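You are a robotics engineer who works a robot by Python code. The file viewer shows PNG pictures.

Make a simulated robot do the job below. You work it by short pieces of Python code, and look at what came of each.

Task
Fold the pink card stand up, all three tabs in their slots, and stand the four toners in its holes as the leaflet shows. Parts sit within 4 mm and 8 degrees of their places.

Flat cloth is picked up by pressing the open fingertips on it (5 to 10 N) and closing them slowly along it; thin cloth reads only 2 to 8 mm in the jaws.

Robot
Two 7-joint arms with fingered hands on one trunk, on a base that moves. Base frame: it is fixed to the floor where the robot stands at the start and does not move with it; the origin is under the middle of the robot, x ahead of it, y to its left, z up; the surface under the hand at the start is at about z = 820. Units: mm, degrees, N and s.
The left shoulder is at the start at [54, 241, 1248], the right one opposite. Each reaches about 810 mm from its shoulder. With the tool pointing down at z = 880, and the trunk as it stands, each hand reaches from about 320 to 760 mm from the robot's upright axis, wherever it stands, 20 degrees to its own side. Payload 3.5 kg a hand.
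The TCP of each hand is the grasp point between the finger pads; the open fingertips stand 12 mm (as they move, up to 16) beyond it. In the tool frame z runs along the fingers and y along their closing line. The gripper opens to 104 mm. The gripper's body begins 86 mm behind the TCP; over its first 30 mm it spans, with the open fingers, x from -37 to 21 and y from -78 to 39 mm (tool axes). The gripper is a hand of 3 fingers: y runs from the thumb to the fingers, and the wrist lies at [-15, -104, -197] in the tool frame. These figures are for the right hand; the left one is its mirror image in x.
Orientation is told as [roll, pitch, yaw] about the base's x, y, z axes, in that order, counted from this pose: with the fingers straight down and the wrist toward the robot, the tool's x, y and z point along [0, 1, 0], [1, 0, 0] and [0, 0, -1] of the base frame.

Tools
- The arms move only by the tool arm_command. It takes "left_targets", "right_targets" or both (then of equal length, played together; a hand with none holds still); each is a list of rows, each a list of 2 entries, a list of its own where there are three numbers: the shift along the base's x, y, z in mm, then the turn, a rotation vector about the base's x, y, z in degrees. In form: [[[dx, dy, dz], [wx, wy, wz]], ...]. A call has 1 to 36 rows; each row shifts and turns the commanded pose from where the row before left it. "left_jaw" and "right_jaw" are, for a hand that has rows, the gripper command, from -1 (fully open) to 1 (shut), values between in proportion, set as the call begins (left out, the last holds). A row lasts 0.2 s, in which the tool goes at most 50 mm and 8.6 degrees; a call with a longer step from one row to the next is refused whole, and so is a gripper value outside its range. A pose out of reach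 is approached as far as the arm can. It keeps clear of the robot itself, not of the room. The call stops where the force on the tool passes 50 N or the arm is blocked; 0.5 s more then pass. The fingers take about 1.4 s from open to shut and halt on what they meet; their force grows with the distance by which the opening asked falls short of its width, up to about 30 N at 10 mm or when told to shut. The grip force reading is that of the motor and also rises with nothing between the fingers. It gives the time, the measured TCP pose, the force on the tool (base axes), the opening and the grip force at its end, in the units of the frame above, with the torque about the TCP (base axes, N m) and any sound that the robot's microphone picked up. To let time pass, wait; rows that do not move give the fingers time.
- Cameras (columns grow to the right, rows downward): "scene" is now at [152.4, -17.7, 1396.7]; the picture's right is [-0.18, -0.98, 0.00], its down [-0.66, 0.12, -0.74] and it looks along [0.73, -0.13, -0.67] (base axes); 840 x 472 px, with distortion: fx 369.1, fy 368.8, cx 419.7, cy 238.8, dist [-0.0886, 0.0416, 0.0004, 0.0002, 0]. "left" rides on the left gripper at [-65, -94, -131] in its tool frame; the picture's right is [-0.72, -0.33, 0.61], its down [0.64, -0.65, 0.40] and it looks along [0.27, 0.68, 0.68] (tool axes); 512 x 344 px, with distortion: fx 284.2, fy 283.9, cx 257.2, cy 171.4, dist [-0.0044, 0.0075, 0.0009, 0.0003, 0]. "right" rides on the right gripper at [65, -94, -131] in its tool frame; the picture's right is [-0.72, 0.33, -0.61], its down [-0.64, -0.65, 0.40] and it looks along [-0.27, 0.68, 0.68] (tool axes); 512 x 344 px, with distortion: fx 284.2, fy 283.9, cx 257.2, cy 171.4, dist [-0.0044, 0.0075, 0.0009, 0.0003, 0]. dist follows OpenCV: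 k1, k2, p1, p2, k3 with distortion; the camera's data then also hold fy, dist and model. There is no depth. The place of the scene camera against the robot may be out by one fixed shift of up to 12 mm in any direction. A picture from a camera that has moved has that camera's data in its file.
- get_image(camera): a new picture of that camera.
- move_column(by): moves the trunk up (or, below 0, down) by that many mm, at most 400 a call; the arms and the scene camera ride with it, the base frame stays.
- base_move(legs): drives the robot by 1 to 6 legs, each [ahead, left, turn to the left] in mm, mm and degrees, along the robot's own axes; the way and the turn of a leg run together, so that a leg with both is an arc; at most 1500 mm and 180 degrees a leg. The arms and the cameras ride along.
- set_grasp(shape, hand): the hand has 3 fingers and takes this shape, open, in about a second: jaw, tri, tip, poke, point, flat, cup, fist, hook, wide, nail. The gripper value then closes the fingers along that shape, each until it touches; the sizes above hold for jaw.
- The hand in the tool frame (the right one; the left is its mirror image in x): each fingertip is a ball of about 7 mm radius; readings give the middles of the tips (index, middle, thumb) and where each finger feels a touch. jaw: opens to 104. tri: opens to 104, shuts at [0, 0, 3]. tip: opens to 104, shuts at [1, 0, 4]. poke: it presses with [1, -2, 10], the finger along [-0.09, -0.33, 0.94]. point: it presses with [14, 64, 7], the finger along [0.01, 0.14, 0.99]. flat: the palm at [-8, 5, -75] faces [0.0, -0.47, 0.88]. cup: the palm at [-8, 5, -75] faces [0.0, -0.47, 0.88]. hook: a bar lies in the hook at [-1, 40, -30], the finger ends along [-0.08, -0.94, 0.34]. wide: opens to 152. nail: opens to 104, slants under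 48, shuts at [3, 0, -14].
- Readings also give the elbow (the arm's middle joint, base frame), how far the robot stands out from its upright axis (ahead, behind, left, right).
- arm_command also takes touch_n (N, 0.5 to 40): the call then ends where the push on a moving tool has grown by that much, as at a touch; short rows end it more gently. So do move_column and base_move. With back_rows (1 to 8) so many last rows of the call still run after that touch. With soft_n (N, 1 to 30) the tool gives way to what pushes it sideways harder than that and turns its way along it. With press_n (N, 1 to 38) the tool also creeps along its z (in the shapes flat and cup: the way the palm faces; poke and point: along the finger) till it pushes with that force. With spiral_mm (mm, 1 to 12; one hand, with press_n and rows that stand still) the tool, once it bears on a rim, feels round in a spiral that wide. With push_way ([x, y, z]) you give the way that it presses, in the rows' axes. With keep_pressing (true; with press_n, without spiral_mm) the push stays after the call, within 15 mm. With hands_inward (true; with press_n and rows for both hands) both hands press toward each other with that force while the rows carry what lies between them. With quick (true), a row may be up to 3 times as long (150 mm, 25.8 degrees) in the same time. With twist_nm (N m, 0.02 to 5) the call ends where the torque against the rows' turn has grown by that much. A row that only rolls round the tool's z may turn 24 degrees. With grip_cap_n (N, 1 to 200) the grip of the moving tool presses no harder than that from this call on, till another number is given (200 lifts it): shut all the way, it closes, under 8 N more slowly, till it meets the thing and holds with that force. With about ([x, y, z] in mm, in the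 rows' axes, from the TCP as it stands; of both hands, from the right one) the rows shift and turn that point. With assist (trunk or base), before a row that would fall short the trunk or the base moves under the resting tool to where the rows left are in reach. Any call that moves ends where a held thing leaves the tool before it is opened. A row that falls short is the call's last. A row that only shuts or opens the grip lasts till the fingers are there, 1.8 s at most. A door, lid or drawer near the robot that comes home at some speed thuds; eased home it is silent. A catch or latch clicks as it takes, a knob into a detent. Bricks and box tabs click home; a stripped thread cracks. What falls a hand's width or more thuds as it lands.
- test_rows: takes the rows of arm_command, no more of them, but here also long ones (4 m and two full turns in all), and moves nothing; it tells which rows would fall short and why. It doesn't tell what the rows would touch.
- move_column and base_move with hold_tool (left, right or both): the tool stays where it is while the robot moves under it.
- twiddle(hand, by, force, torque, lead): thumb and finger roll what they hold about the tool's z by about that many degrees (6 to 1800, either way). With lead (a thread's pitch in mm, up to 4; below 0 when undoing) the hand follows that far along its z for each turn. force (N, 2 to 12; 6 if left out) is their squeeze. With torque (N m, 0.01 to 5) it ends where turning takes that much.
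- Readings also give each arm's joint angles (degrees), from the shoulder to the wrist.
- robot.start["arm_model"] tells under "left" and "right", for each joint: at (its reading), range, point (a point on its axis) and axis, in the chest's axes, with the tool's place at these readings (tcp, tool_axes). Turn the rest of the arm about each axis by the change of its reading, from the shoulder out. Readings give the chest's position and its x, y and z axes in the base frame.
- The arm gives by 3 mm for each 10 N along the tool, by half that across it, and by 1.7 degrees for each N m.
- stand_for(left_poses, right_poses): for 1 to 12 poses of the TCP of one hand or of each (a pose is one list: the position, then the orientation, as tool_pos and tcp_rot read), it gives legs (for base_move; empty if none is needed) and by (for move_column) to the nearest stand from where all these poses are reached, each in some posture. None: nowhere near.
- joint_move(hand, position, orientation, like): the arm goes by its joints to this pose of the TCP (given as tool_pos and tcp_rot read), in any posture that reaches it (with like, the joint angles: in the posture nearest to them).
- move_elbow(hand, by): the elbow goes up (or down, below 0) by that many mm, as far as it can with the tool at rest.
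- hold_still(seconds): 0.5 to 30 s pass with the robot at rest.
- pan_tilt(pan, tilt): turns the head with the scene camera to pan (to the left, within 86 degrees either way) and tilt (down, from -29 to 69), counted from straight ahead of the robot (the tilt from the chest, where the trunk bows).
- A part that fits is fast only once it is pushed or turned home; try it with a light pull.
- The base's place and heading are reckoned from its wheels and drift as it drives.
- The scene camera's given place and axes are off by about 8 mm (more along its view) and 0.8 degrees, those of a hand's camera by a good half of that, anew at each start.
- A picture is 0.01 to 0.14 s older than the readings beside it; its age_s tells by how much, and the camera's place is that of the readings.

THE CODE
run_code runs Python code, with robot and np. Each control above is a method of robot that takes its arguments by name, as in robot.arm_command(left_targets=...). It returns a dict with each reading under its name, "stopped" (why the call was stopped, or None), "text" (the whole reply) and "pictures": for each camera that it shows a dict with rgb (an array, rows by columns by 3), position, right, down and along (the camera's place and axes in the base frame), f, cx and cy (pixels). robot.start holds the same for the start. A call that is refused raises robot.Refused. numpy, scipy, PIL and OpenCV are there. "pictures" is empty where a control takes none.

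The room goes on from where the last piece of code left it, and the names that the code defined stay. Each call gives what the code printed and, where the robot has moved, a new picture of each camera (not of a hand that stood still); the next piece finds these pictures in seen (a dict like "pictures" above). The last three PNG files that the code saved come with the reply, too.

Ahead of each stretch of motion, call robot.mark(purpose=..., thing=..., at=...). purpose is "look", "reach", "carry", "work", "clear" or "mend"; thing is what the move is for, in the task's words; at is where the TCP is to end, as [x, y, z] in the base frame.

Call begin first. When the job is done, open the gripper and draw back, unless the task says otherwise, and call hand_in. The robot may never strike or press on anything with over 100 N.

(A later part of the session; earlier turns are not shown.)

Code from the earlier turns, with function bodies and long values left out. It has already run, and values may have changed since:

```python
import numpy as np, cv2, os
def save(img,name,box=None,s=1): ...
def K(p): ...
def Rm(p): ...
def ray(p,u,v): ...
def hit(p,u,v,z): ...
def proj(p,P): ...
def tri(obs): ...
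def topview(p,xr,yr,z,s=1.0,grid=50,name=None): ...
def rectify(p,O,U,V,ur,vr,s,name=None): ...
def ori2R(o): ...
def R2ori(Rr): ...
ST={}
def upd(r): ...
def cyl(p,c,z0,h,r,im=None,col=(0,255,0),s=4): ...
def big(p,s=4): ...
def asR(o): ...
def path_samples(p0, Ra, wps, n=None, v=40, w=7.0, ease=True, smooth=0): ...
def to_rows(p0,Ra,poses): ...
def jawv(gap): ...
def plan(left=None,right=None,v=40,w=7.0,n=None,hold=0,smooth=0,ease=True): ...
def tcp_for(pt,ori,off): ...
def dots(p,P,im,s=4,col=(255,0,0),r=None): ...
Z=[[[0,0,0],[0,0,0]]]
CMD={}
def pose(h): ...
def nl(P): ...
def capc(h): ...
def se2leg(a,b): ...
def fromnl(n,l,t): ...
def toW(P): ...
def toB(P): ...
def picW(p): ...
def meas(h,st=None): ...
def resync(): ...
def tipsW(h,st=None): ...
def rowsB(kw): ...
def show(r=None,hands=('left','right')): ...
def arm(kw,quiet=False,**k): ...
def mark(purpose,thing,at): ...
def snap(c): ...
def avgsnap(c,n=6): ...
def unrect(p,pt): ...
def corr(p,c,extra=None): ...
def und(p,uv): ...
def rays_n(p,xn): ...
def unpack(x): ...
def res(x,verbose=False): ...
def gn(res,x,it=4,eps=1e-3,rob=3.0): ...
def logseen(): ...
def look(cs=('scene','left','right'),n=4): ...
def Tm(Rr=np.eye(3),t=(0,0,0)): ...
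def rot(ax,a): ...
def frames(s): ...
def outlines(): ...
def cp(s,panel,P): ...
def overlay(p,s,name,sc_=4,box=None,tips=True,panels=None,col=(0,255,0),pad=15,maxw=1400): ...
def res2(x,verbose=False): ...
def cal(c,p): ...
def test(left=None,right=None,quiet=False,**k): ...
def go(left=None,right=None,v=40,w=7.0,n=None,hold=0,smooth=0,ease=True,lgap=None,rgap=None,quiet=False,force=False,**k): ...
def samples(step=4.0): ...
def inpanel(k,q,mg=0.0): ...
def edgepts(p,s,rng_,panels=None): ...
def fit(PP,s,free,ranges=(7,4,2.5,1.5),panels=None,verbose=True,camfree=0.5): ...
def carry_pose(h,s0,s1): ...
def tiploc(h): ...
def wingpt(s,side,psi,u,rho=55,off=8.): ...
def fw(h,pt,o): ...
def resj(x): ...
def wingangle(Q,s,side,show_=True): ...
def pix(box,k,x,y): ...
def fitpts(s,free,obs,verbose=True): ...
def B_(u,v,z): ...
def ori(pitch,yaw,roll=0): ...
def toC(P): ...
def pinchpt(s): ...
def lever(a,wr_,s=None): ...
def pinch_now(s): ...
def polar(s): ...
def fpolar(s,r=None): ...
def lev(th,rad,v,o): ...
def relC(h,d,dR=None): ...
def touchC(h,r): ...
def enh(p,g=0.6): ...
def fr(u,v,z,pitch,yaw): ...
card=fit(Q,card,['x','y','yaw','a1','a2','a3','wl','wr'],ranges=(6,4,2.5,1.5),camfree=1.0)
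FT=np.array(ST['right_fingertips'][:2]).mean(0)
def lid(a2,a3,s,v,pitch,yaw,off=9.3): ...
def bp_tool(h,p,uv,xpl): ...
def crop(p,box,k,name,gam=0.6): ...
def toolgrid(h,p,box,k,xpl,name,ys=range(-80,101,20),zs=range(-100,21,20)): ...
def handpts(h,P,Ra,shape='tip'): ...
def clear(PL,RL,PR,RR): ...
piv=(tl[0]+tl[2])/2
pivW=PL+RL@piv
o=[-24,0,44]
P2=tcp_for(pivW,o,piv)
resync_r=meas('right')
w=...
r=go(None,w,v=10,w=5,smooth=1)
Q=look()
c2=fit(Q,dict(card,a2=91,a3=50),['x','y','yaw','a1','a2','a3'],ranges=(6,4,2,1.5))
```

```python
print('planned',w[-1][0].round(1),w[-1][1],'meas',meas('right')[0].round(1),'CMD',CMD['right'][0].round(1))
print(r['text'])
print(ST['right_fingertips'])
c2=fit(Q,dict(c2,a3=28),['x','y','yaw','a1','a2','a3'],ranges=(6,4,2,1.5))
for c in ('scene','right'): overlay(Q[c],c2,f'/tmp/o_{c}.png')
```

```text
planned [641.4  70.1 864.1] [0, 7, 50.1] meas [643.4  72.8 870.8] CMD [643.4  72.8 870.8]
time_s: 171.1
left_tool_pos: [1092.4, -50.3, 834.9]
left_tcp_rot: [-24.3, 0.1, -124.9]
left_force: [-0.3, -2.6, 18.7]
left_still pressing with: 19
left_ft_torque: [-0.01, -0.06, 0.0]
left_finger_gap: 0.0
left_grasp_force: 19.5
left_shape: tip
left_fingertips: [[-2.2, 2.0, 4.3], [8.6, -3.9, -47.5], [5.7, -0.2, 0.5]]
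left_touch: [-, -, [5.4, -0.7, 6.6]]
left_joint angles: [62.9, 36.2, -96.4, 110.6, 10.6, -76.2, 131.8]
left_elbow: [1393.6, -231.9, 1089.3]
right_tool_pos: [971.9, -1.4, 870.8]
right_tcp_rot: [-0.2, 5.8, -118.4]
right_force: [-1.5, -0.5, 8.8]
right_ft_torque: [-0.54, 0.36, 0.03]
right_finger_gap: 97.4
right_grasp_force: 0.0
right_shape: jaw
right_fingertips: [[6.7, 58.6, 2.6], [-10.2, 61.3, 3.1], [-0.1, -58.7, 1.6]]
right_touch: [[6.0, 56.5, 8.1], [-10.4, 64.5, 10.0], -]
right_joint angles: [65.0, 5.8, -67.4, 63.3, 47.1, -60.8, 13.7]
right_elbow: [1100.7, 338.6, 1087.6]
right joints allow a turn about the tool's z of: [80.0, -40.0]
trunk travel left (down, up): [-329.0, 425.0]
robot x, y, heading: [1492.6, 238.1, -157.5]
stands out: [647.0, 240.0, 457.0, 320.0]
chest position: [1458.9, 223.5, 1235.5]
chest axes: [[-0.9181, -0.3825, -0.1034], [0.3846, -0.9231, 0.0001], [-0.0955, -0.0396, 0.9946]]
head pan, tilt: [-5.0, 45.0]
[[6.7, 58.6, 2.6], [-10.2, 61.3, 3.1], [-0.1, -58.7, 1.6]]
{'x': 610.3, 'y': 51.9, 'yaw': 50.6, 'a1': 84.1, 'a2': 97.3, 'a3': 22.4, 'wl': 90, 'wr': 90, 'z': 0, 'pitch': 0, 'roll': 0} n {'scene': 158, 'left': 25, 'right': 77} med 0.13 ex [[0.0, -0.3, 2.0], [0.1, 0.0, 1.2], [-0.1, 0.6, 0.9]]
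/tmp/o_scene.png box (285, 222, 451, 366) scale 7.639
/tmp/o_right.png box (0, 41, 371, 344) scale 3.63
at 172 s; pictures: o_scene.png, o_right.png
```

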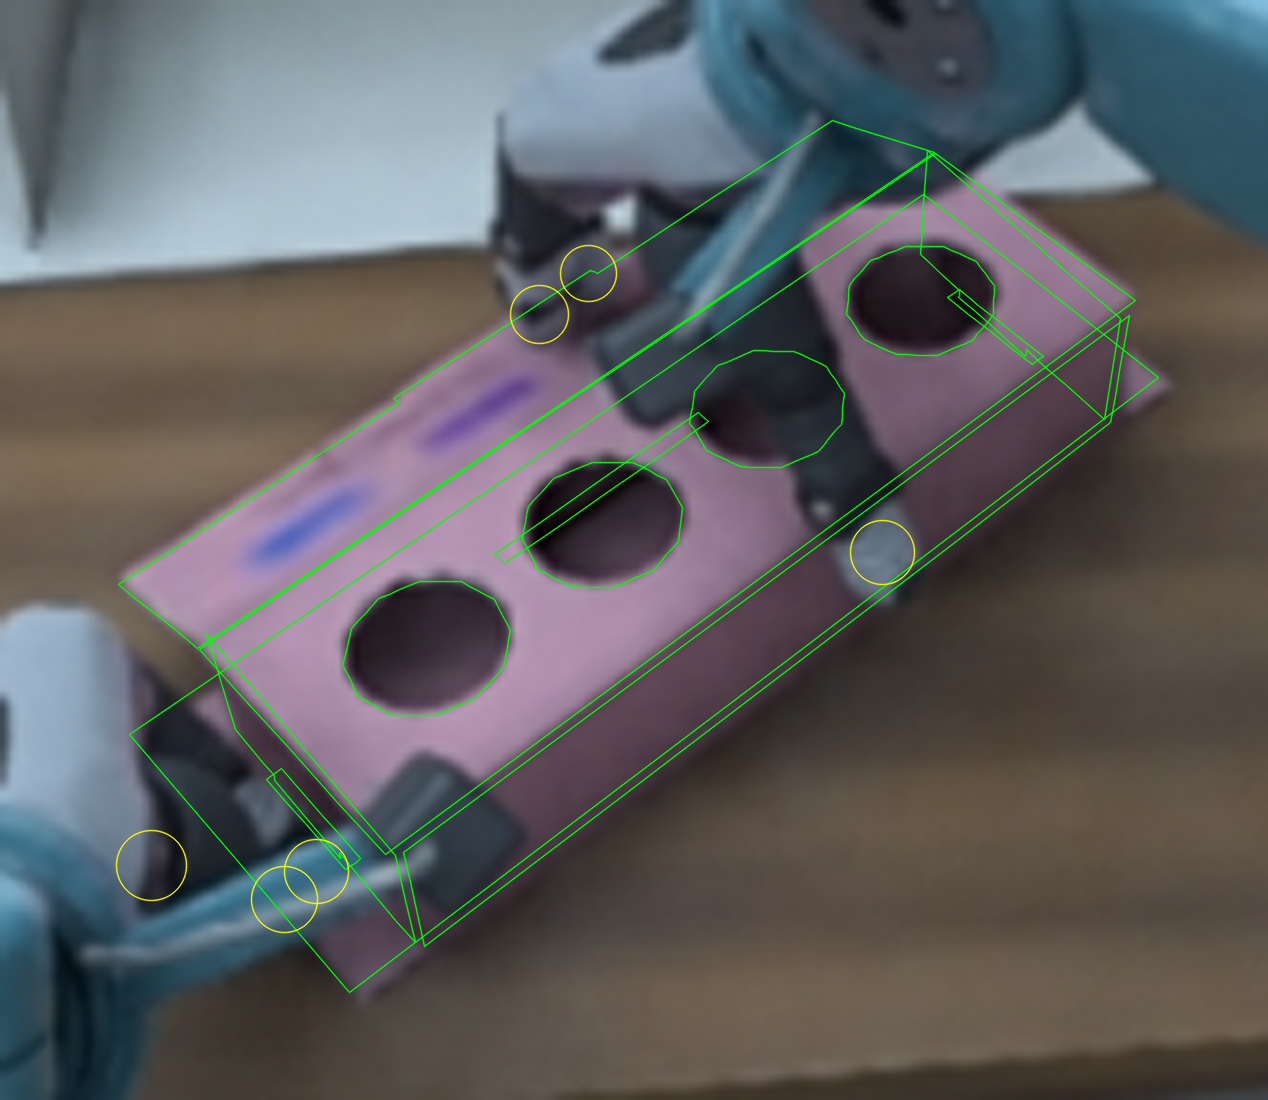

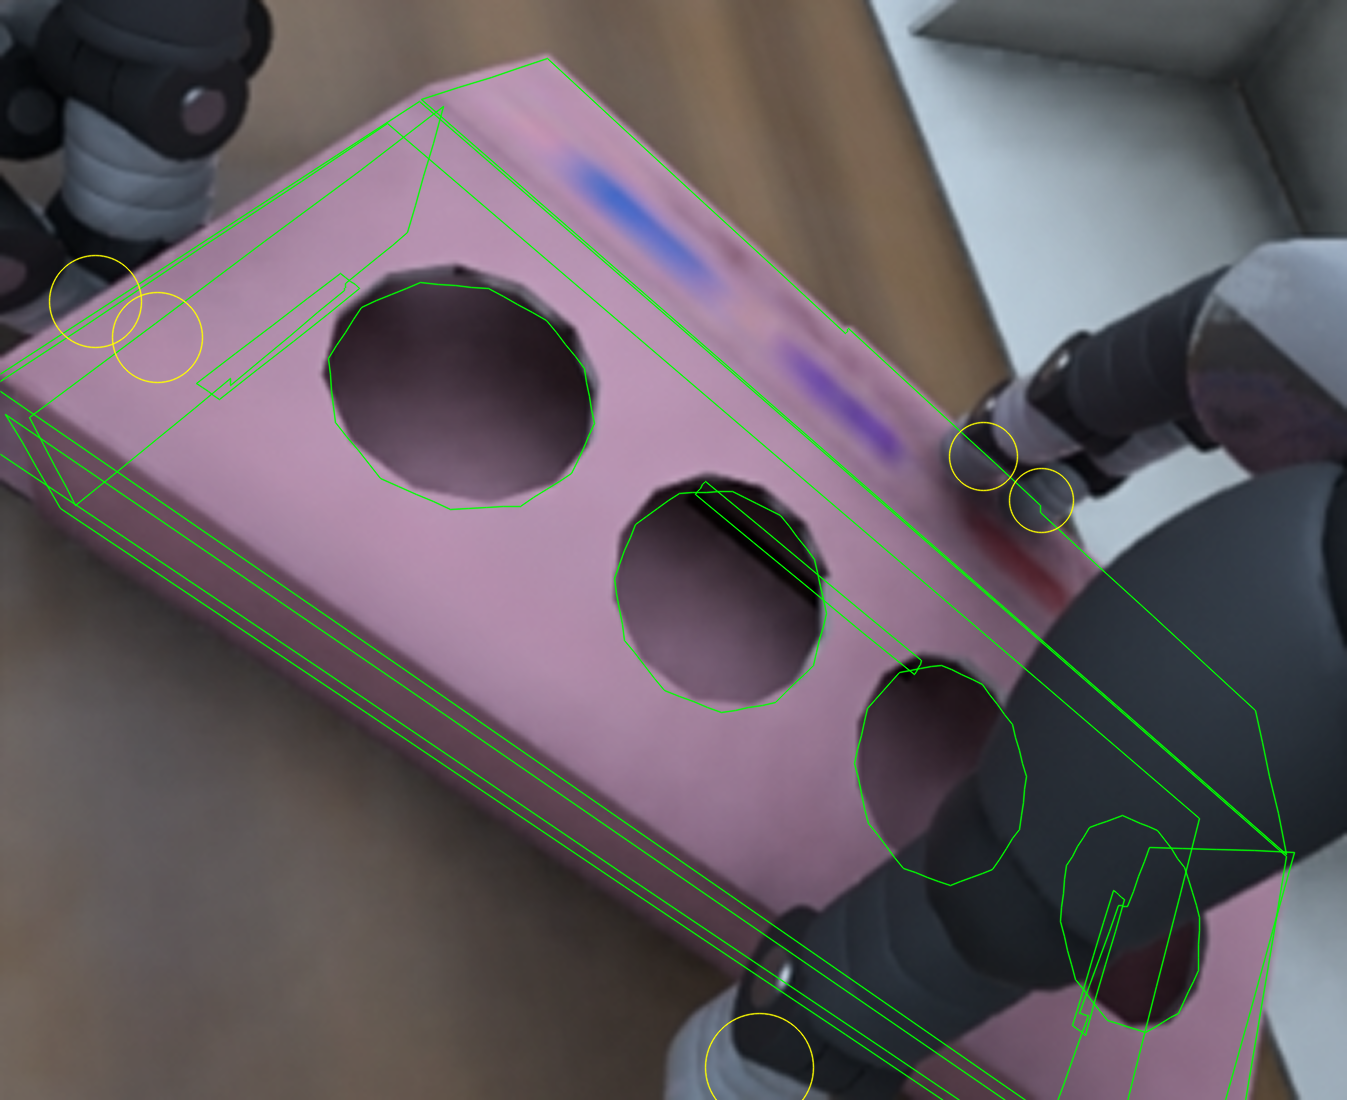

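```python
CMD['right']=(w[-1][0].copy(),asR(w[-1][1]))
print(toC(CMD['right'][0]+CMD['right'][1]@FT))
w=[fr(92,-15,21.5,5,0)]
mark('work','pink card stand: front wall down',w[-1][0])
r=go(None,w,v=5,w=3)
CMD['right']=(w[-1][0].copy(),asR(w[-1][1]))
show(None,['left'])
Q=look(); c2=fit(Q,dict(card,x=608,y=49,yaw=50.5,a2=91,a3=45),['x','y','yaw','a3'],ranges=(4,2,1.5))
for c in Q: overlay(Q[c],c2,f'/tmp/o_{c}.png')
print(toC(tipsW('left')),toC(tipsW('right')))
```

```text
[ 94.1 -15.   29. ]
t 172.8 stopped: None
right pos [640.6  72.2 860.6] rot [-0.1  4.  50.5] F [ 4.77  3.05 10.4 ] T [ 0.47 -0.37 -0.04] gap 100.5 grip 0.0 
   tipsW [[670.0, 118.5, 853.6], [684.7, 108.3, 852.5], [603.4, 26.9, 863.1]] q [64.4, 7.4, -69.5, 65.1, 46.7, -57.7, 15.6]
   touchW [[668.5, 116.5, 850.0], [683.0, 105.3, 848.9], None]
t 172.8 stopped: None
left pos [535.1 145.1 834.6] rot [-24.3   0.2  44.1] F [-0.07  2.25 18.8 ] T [ 0.03  0.05 -0.02] gap 0.0 grip 20.1 
   tipsW [[539.2, 143.7, 831.6], [513.4, 162.1, 874.4], [531.5, 148.5, 831.8]] q [63.0, 36.2, -96.3, 110.8, 10.7, -76.4, 131.8]
{'x': 606.7, 'y': 48.0, 'yaw': 49.4, 'a1': 88.5, 'a2': 91, 'a3': 44.5, 'wl': 90, 'wr': 90, 'z': 0, 'pitch': 0, 'roll': 0} n {'scene': 133, 'left': 31, 'right': 70} med 0.22 ex [[-0.0, -0.0, 0.1], [1.0, 0.0, -0.1], [-0.0, 0.0, 0.6]]
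/tmp/o_scene.png box (288, 226, 454, 367) scale 7.801
/tmp/o_left.png box (211, 0, 512, 293) scale 3.754
/tmp/o_right.png box (0, 39, 380, 344) scale 3.607
[[ 29.1 113.2   7.5]
 [ 26.7 144.8  50.3]
 [ 27.9 122.1   7.7]] [[ 93.7  -3.4  29.5]
 [ 95.3 -21.2  28.4]
 [-19.3 -11.1  39. ]]
at 173 s; pictures: scene, right, o_scene.png, o_left.png, o_right.png
```

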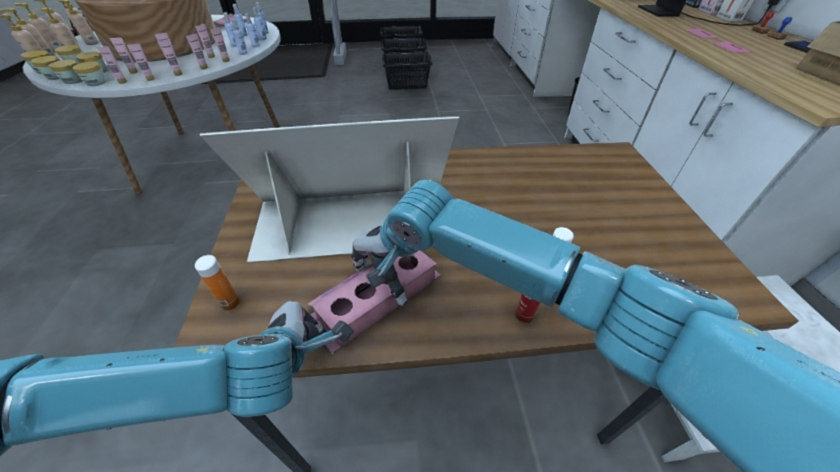

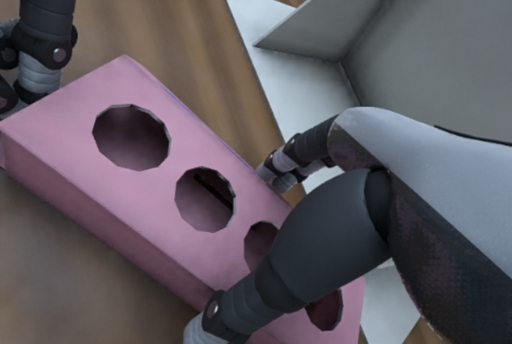

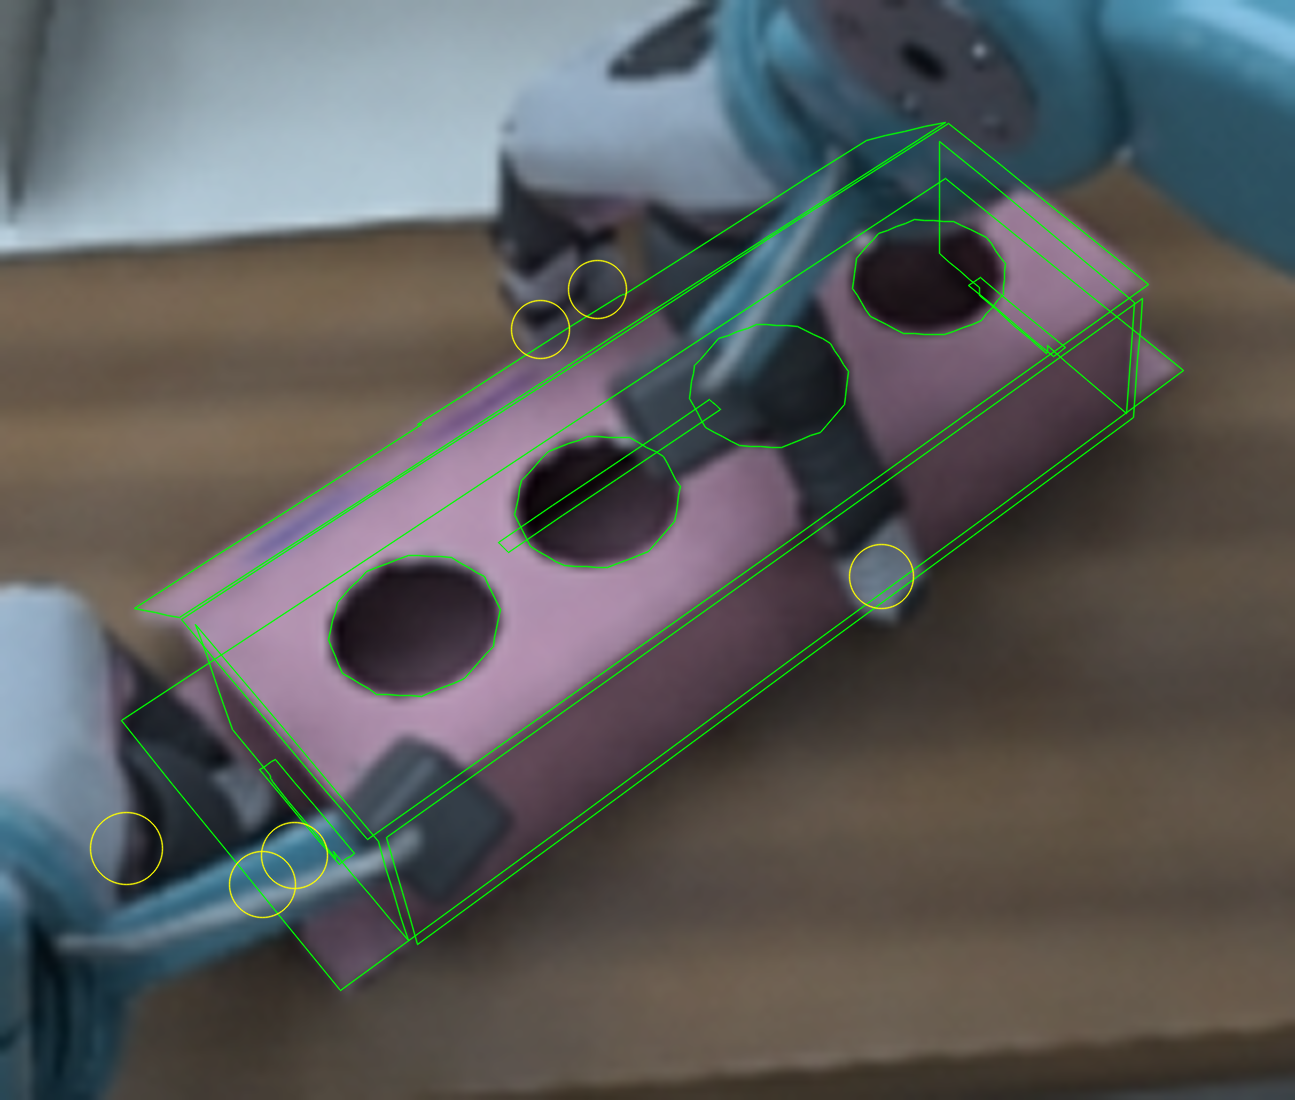

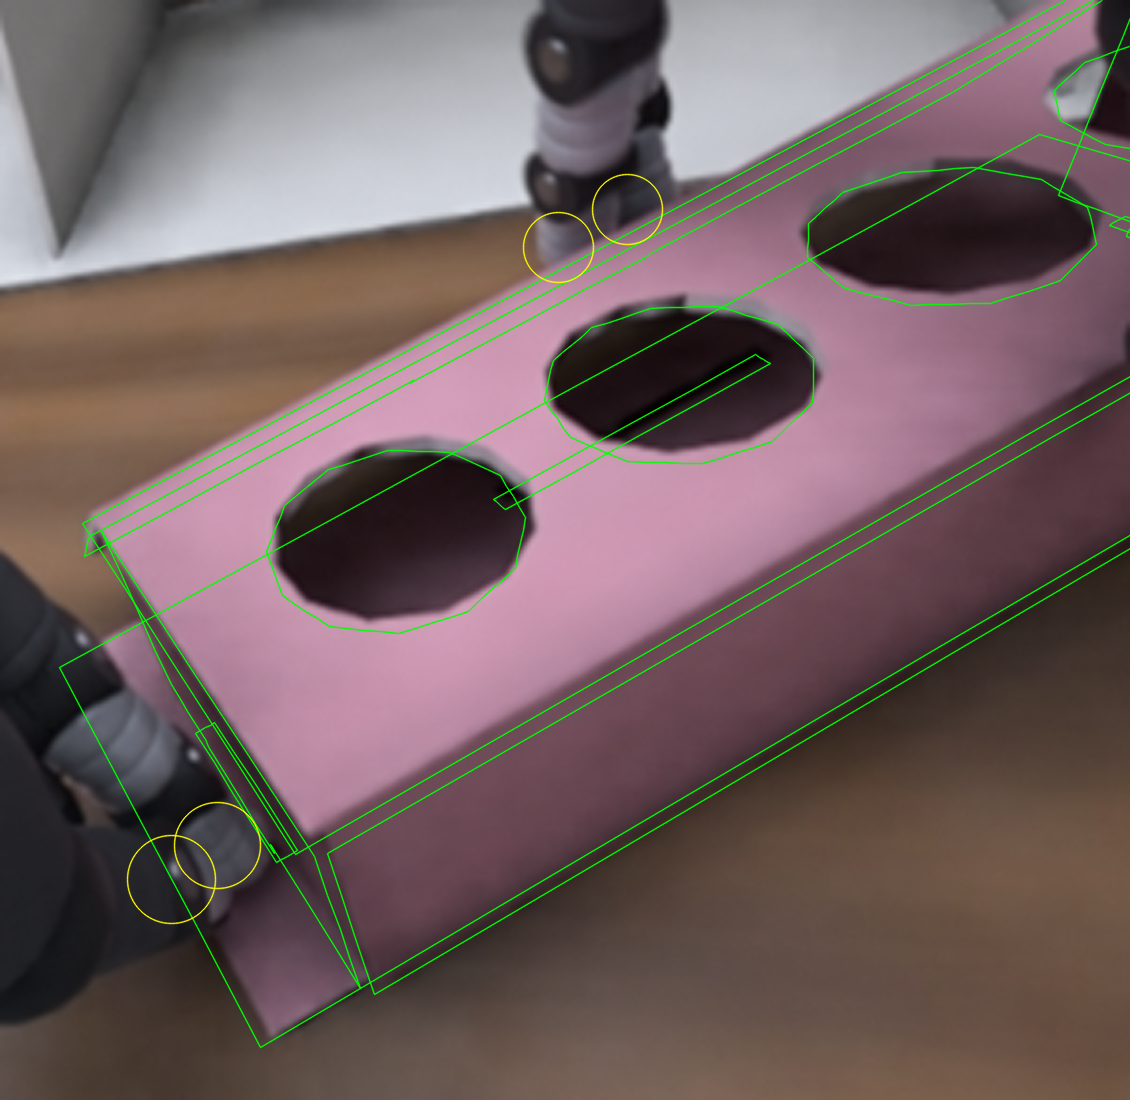

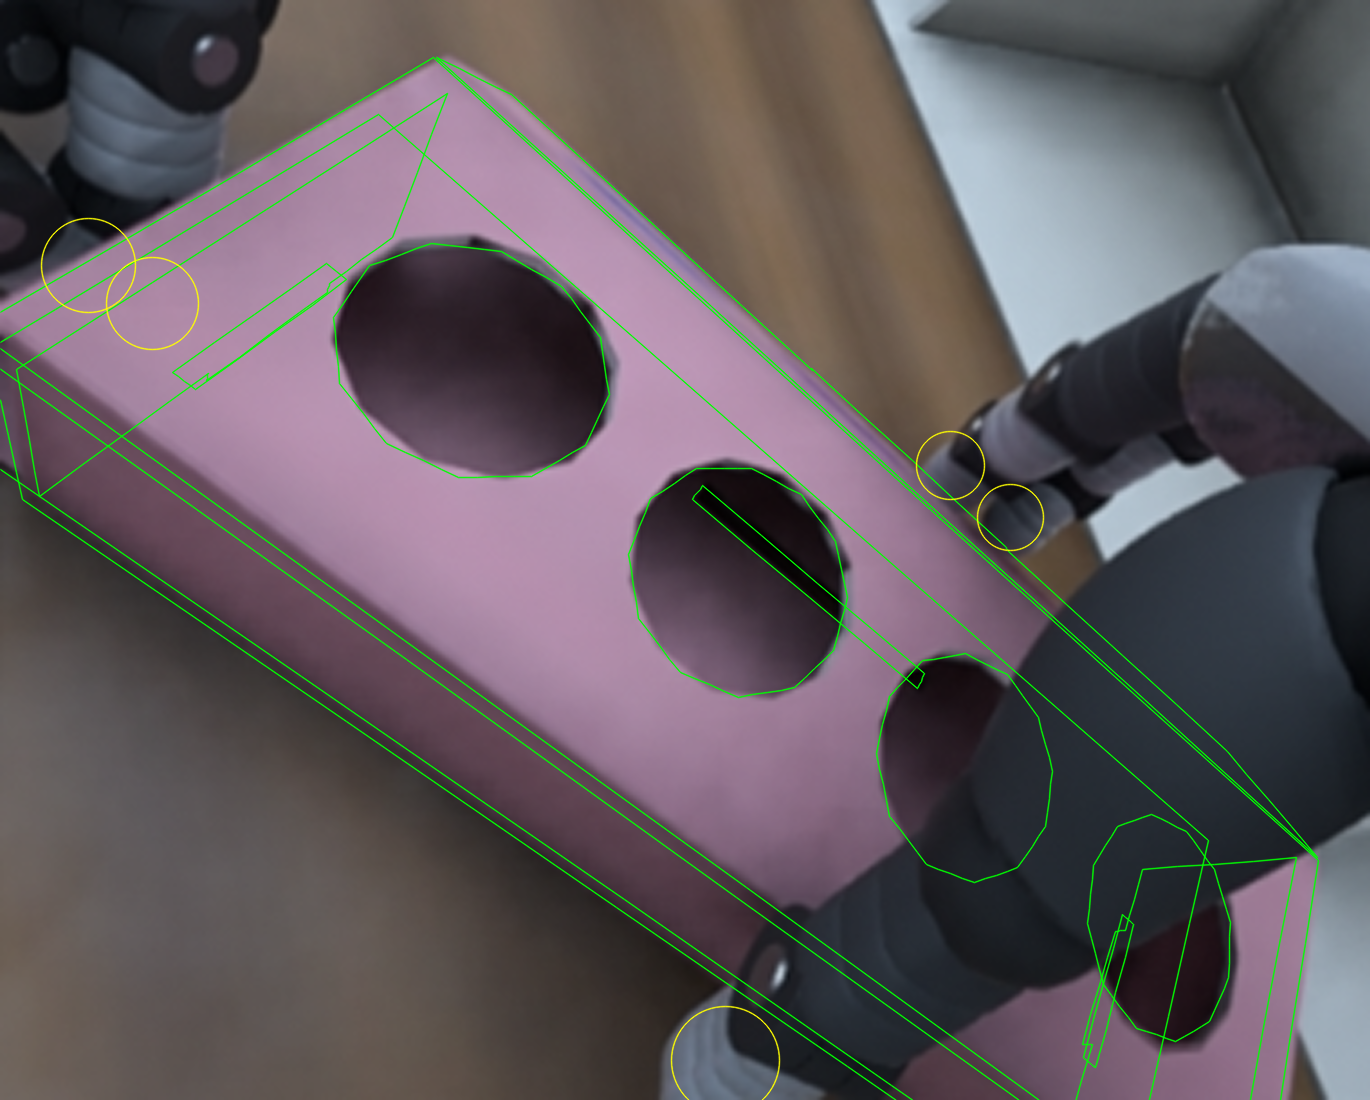

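```python
t=relC('right',[-3,0,3])
mark('work','pink card stand: front wall in, tab to its slot',t[0])
r=go(None,[t],n=3,hold=4,ease=False,rgap=0,grip_cap_n=24)
show(None,['left'])
Q=look(); c2=fit(Q,dict(c2,a2=88,a3=88),['x','y','yaw','a2'],ranges=(6,4,2,1.5))
for c in Q: overlay(Q[c],c2,f'/tmp/o_{c}.png')
print(toC(tipsW('left')),toC(tipsW('right')))
```

```text
t 175.2 stopped: None
right pos [639.5  68.7 861.2] rot [-0.1  4.5 50.4] F [1.79 1.2  5.53] T [ 0.31 -0.23 -0.04] gap 78.7 grip 5.0 
   tipsW [[671.0, 115.8, 853.1], [685.0, 106.2, 852.3], [611.4, 34.8, 861.7]] q [64.2, 8.2, -69.5, 66.6, 46.6, -58.6, 16.2]
   touchW [[669.8, 112.7, 850.0], [682.4, 103.3, 848.8], [615.5, 40.1, 862.9]]
t 175.2 stopped: None
left pos [533.6 145.  834.8] rot [-24.2   0.1  44.1] F [-0.84  2.51 18.8 ] T [ 0.04  0.08 -0.01] gap 0.0 grip 20.1 
   tipsW [[538.2, 142.7, 833.0], [511.8, 161.9, 874.6], [529.2, 150.4, 830.9]] q [63.0, 36.2, -96.3, 110.9, 10.8, -76.5, 131.7]
{'x': 605.3, 'y': 46.4, 'yaw': 48.6, 'a1': 88.5, 'a2': 92.2, 'a3': 88, 'wl': 90, 'wr': 90, 'z': 0, 'pitch': 0, 'roll': 0} n {'scene': 101, 'left': 18, 'right': 26} med 0.15 ex [[0.0, -0.0, 0.2], [1.0, -0.2, 0.1], [-1.0, 0.2, 1.5]]
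/tmp/o_scene.png box (288, 227, 455, 367) scale 7.857
/tmp/o_left.png box (212, 0, 512, 293) scale 3.754
/tmp/o_right.png box (0, 41, 379, 344) scale 3.63
[[ 27.6 113.2   8.9]
 [ 25.5 145.8  50.5]
 [ 27.9 125.1   6.8]] [[ 92.2  -5.9  29. ]
 [ 93.9 -22.8  28.2]
 [ -8.1 -12.1  37.6]]
at 176 s; pictures: scene, right, o_scene.png, o_left.png, o_right.png
```

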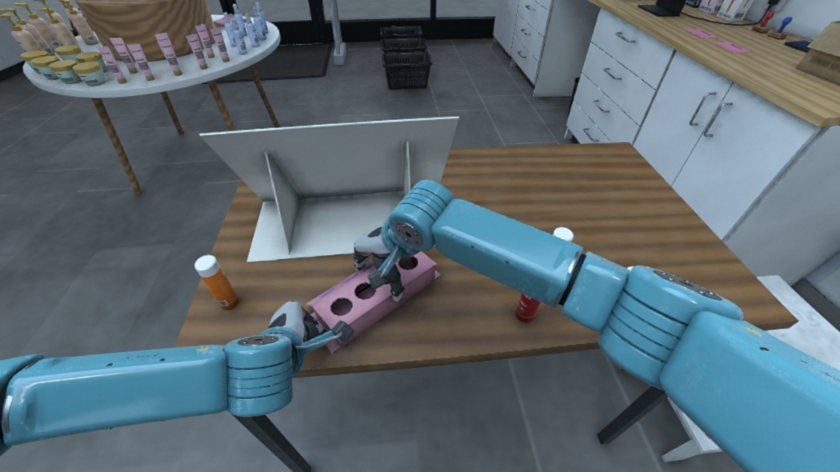

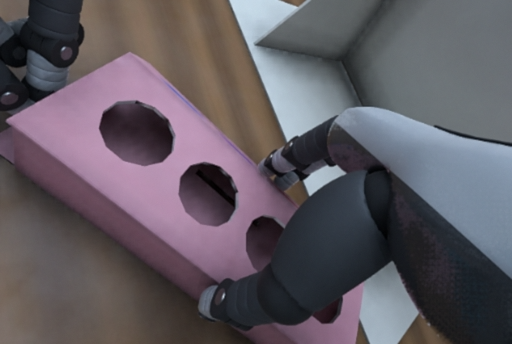

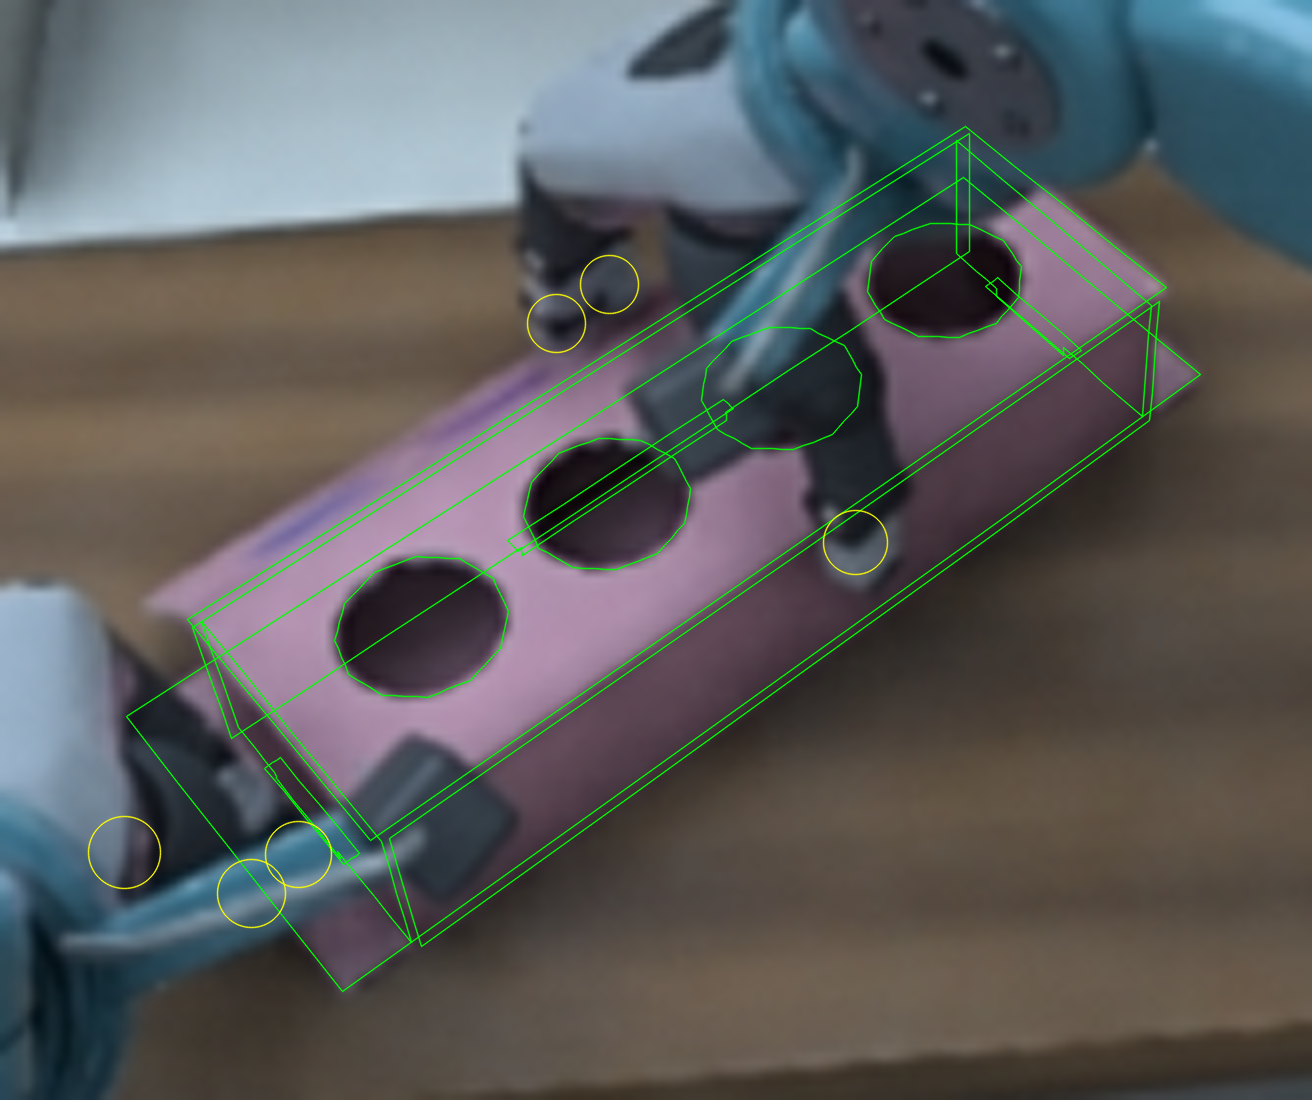

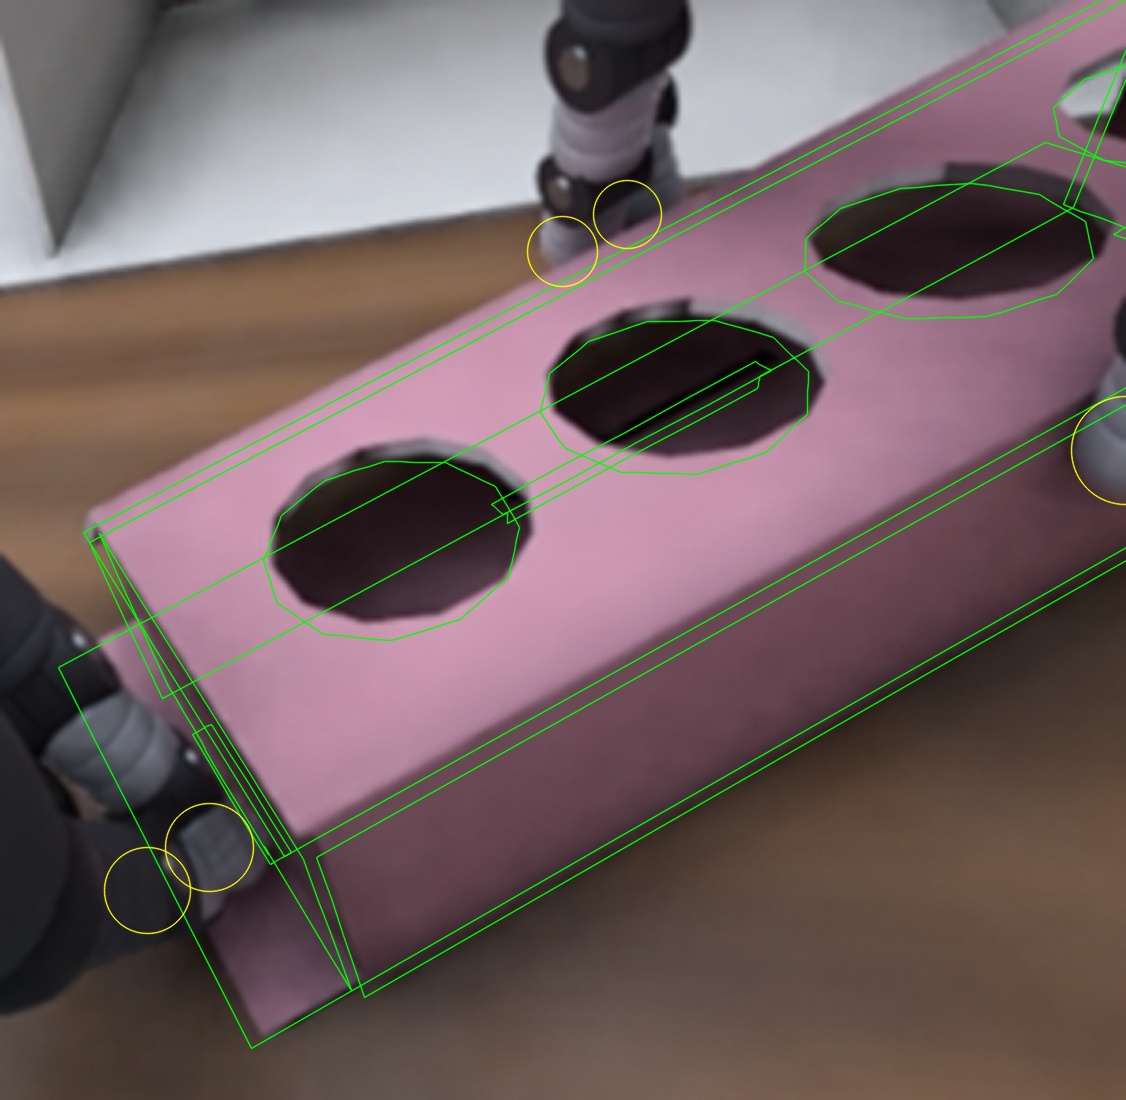

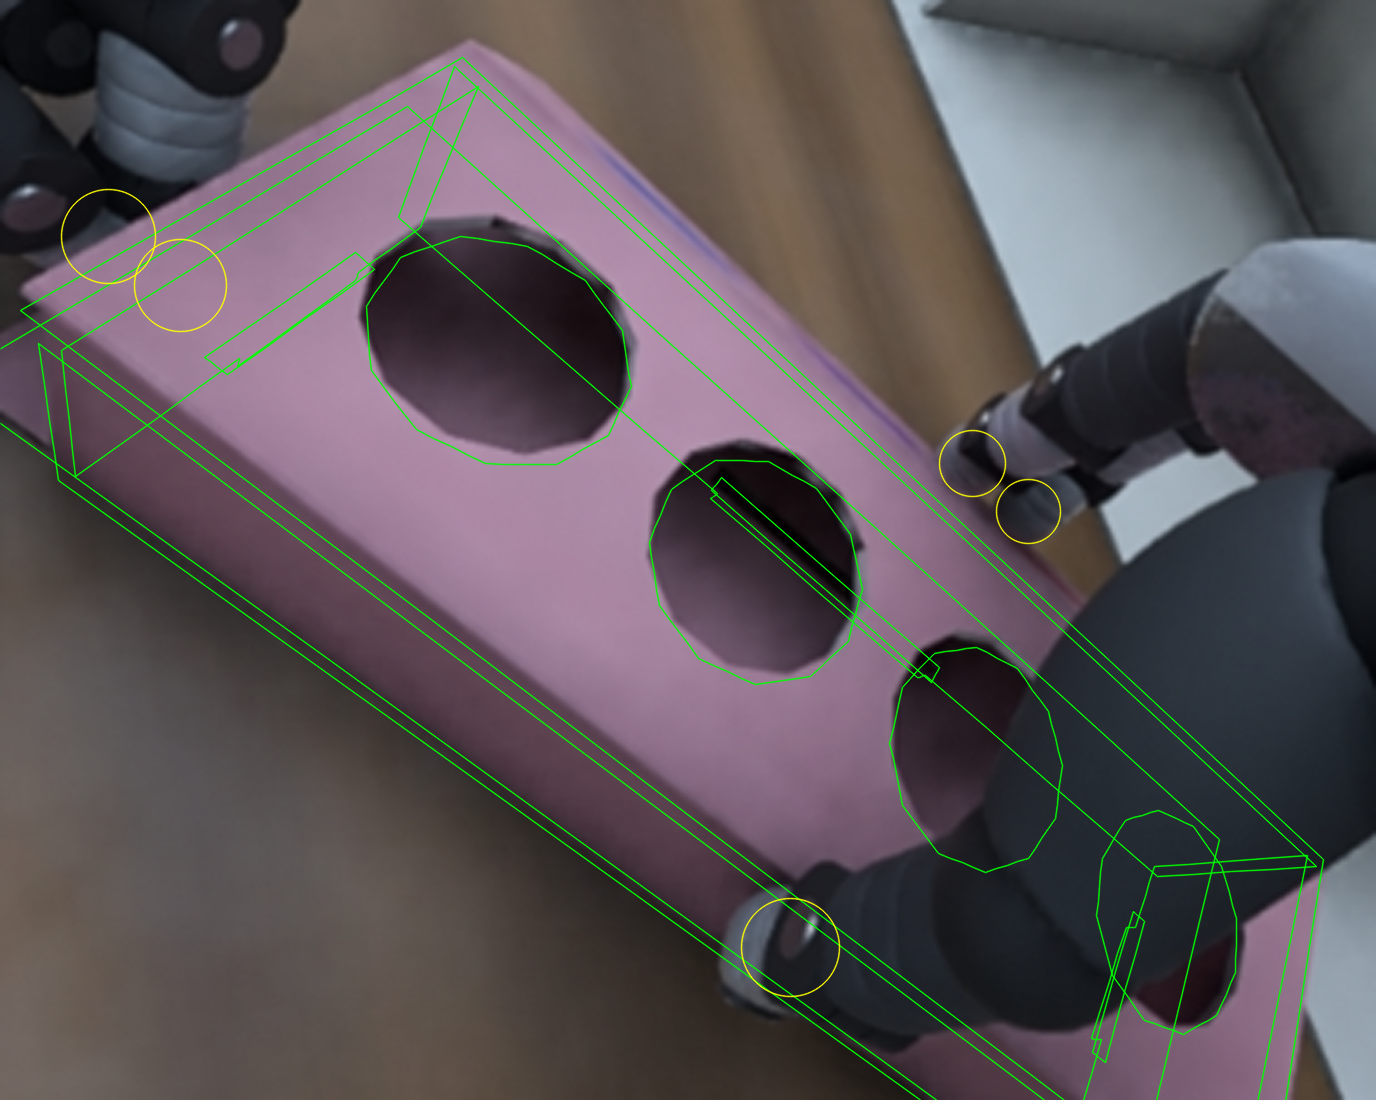

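```python
print(r['text'][-900:])
r=arm(dict(right_targets=Z,right_jaw=1),grip_cap_n=24)
print(ST['right_fingertips'],r['right_touch'])
show(None,['left'])
print(toC(tipsW('left')),toC(tipsW('right')))
```

```text
-76.5, 131.7]
left_elbow: [1390.8, -232.7, 1090.2]
right_tool_pos: [975.0, 3.3, 861.2]
right_tcp_rot: [-0.1, 4.5, -118.6]
right_force: [-1.5, -1.2, 4.8]
right_mean force: [-1.53, -1.52, 5.53]
right_ft_torque: [-0.35, 0.17, -0.04]
right_finger_gap: 78.7
right_grasp_force: 5.0
right_shape: jaw
right_fingertips: [[5.7, 56.8, 3.6], [-11.2, 58.4, 4.4], [0.0, -43.9, 3.0]]
right_touch: [[4.7, 53.9, 7.0], [-11.0, 54.8, 8.1], [0.2, -37.4, 1.2]]
right_joint angles: [64.2, 8.2, -69.5, 66.6, 46.6, -58.6, 16.2]
right_elbow: [1095.5, 349.0, 1082.7]
right joints allow a turn about the tool's z of: [80.0, -40.0]
trunk travel left (down, up): [-329.0, 425.0]
robot x, y, heading: [1492.6, 238.1, -157.5]
stands out: [640.0, 240.0, 458.0, 331.0]
chest position: [1458.5, 223.3, 1234.4]
chest axes: [[-0.9181, -0.3824, -0.104], [0.3845, -0.9231, 0.0001], [-0.096, -0.0399, 0.9946]]
head pan, tilt: [-5.0, 45.0]
t 178.1 stopped: None
right pos [639.3  68.6 860.9] rot [-0.1  4.6 50.4] F [0.5  0.78 5.48] T [ 0.21 -0.23 -0.04] gap 78.9 grip 5.3 
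   tipsW [[670.8, 115.6, 852.7], [684.8, 106.0, 851.9], [611.3, 34.7, 861.4]] q [64.2, 8.2, -69.5, 66.5, 46.6, -58.7, 16.2]
   touchW [[669.6, 113.0, 850.0], [681.6, 102.9, 848.9], [615.9, 40.8, 863.0]]
[[5.7, 56.8, 3.6], [-11.2, 58.4, 4.4], [0.0, -43.9, 3.0]] [[5.0, 54.2, 6.6], [-10.7, 54.2, 7.7], [0.3, -36.4, 0.8]]
t 178.1 stopped: None
left pos [533.5 144.9 834.8] rot [-24.2   0.2  44.1] F [-1.5   1.72 18.8 ] T [ 0.04  0.08 -0.01] gap 0.0 grip 20.3 
   tipsW [[538.1, 142.6, 833.0], [511.9, 161.5, 873.5], [530.4, 148.7, 831.2]] q [63.0, 36.2, -96.3, 110.9, 10.8, -76.5, 131.7]
[[ 27.6 113.2   8.9]
 [ 25.3 145.5  49.4]
 [ 27.3 123.1   7.1]] [[ 92.   -5.9  28.6]
 [ 93.6 -22.8  27.8]
 [ -8.3 -12.1  37.3]]
at 178 s; pictures: scene
```

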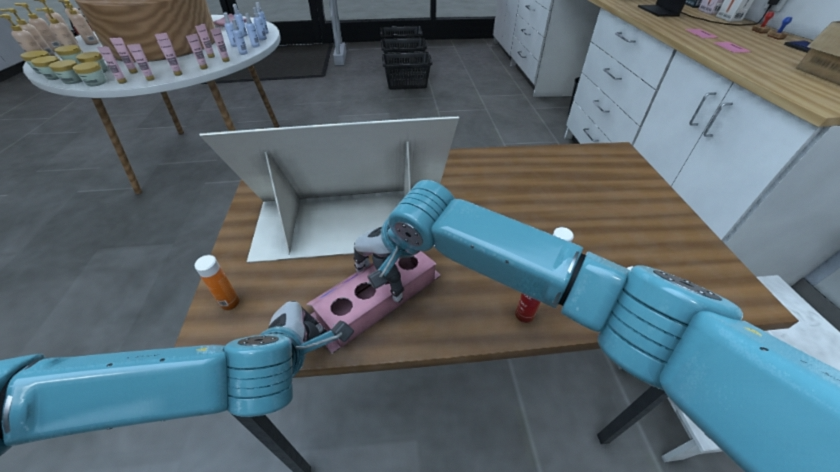

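```python
p,Ra=CMD['right']; th=np.array([0,-43.9,3.0]); TW=p+Ra@th
print(toC(TW),toC(p+Ra@FT),R2ori(Ra))
o=ori(12.5,-0.7); t=(tcp_for(TW,o,th),o); print(toC(t[0]+asR(o)@FT))
mark('work','pink card stand: front wall in, tab to its slot',t[0])
r=go(None,[t],n=5,ease=False)
CMD['right']=(t[0].copy(),asR(t[1]))
print(ST['right_fingertips'],r['right_touch'])
show(None,['left'])
Q=look(); c2=fit(Q,dict(c2,a2=91,a3=60),['x','y','yaw','a2'],ranges=(4,2,1.5),panels=['base','wall','top'])
for c in Q: overlay(Q[c],c2,f'/tmp/o_{c}.png')
print(toC(tipsW('left')),toC(tipsW('right')))
```

```text
[-11.2 -12.6  34.4] [ 89.  -15.   24.5] [ 0.   5.  50.1]
[ 86.8 -16.2  11.5]
t 179.7 stopped: None
right pos [-353.2   96.1   -1.9] rot [ 0.1 11.7 49.9] F [-0.58 -1.42  8.6 ] T [ 0.34 -0.26  0.03] gap 83.1 grip 9.9 
   tipsW [[-322.9, 141.0, -16.5], [-309.2, 131.2, -17.7], [-381.3, 62.8, 4.1]] q [67.1, 2.6, -69.5, 56.1, 51.0, -63.3, 11.7]
   touchW [[-326.4, 138.2, -19.0], [-313.5, 126.3, -18.8], [-377.6, 67.6, 8.1]]
[[5.7, 55.7, 3.4], [-11.1, 57.3, 4.3], [0.0, -43.9, 3.0]] [[6.6, 51.9, 6.8], [-10.9, 51.1, 6.7], [0.3, -38.8, -2.1]]
t 179.7 stopped: None
left pos [-459.1  173.9  -23.8] rot [-24.2   0.1  44.1] F [-0.58  1.23 18.9 ] T [ 0.08  0.07 -0.02] gap 0.0 grip 19.7 
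   tipsW [[-454.8, 173.1, -26.1], [-480.8, 190.6, 14.9], [-462.2, 179.3, -28.1]] q [62.9, 36.2, -96.3, 110.8, 10.7, -76.5, 131.7]
{'x': 605.3, 'y': 46.4, 'yaw': 48.6, 'a1': 88.5, 'a2': 91.0, 'a3': 60, 'wl': 90, 'wr': 90, 'z': 0, 'pitch': 0, 'roll': 0} n {'scene': 0, 'left': 0, 'right': 0} med 0.0 ex [[0.0, 0.0, 0.0], [0.0, 0.0, 0.0], [0.0, 0.0, 0.0]]
/tmp/o_scene.png box (0, 0, 840, 472) scale 1.667
/tmp/o_left.png box (0, 0, 512, 344) scale 2.734
/tmp/o_right.png box (0, 0, 512, 344) scale 2.734
[[-585.9  894.6 -850.2]
 [-589.2  925.7 -809.2]
 [-585.9  904.2 -852.2]] [[-526.   772.7 -840.6]
 [-524.6  755.9 -841.8]
 [-623.4  767.4 -820. ]]
at 180 s; pictures: scene, right, o_scene.png, o_left.png, o_right.png
```

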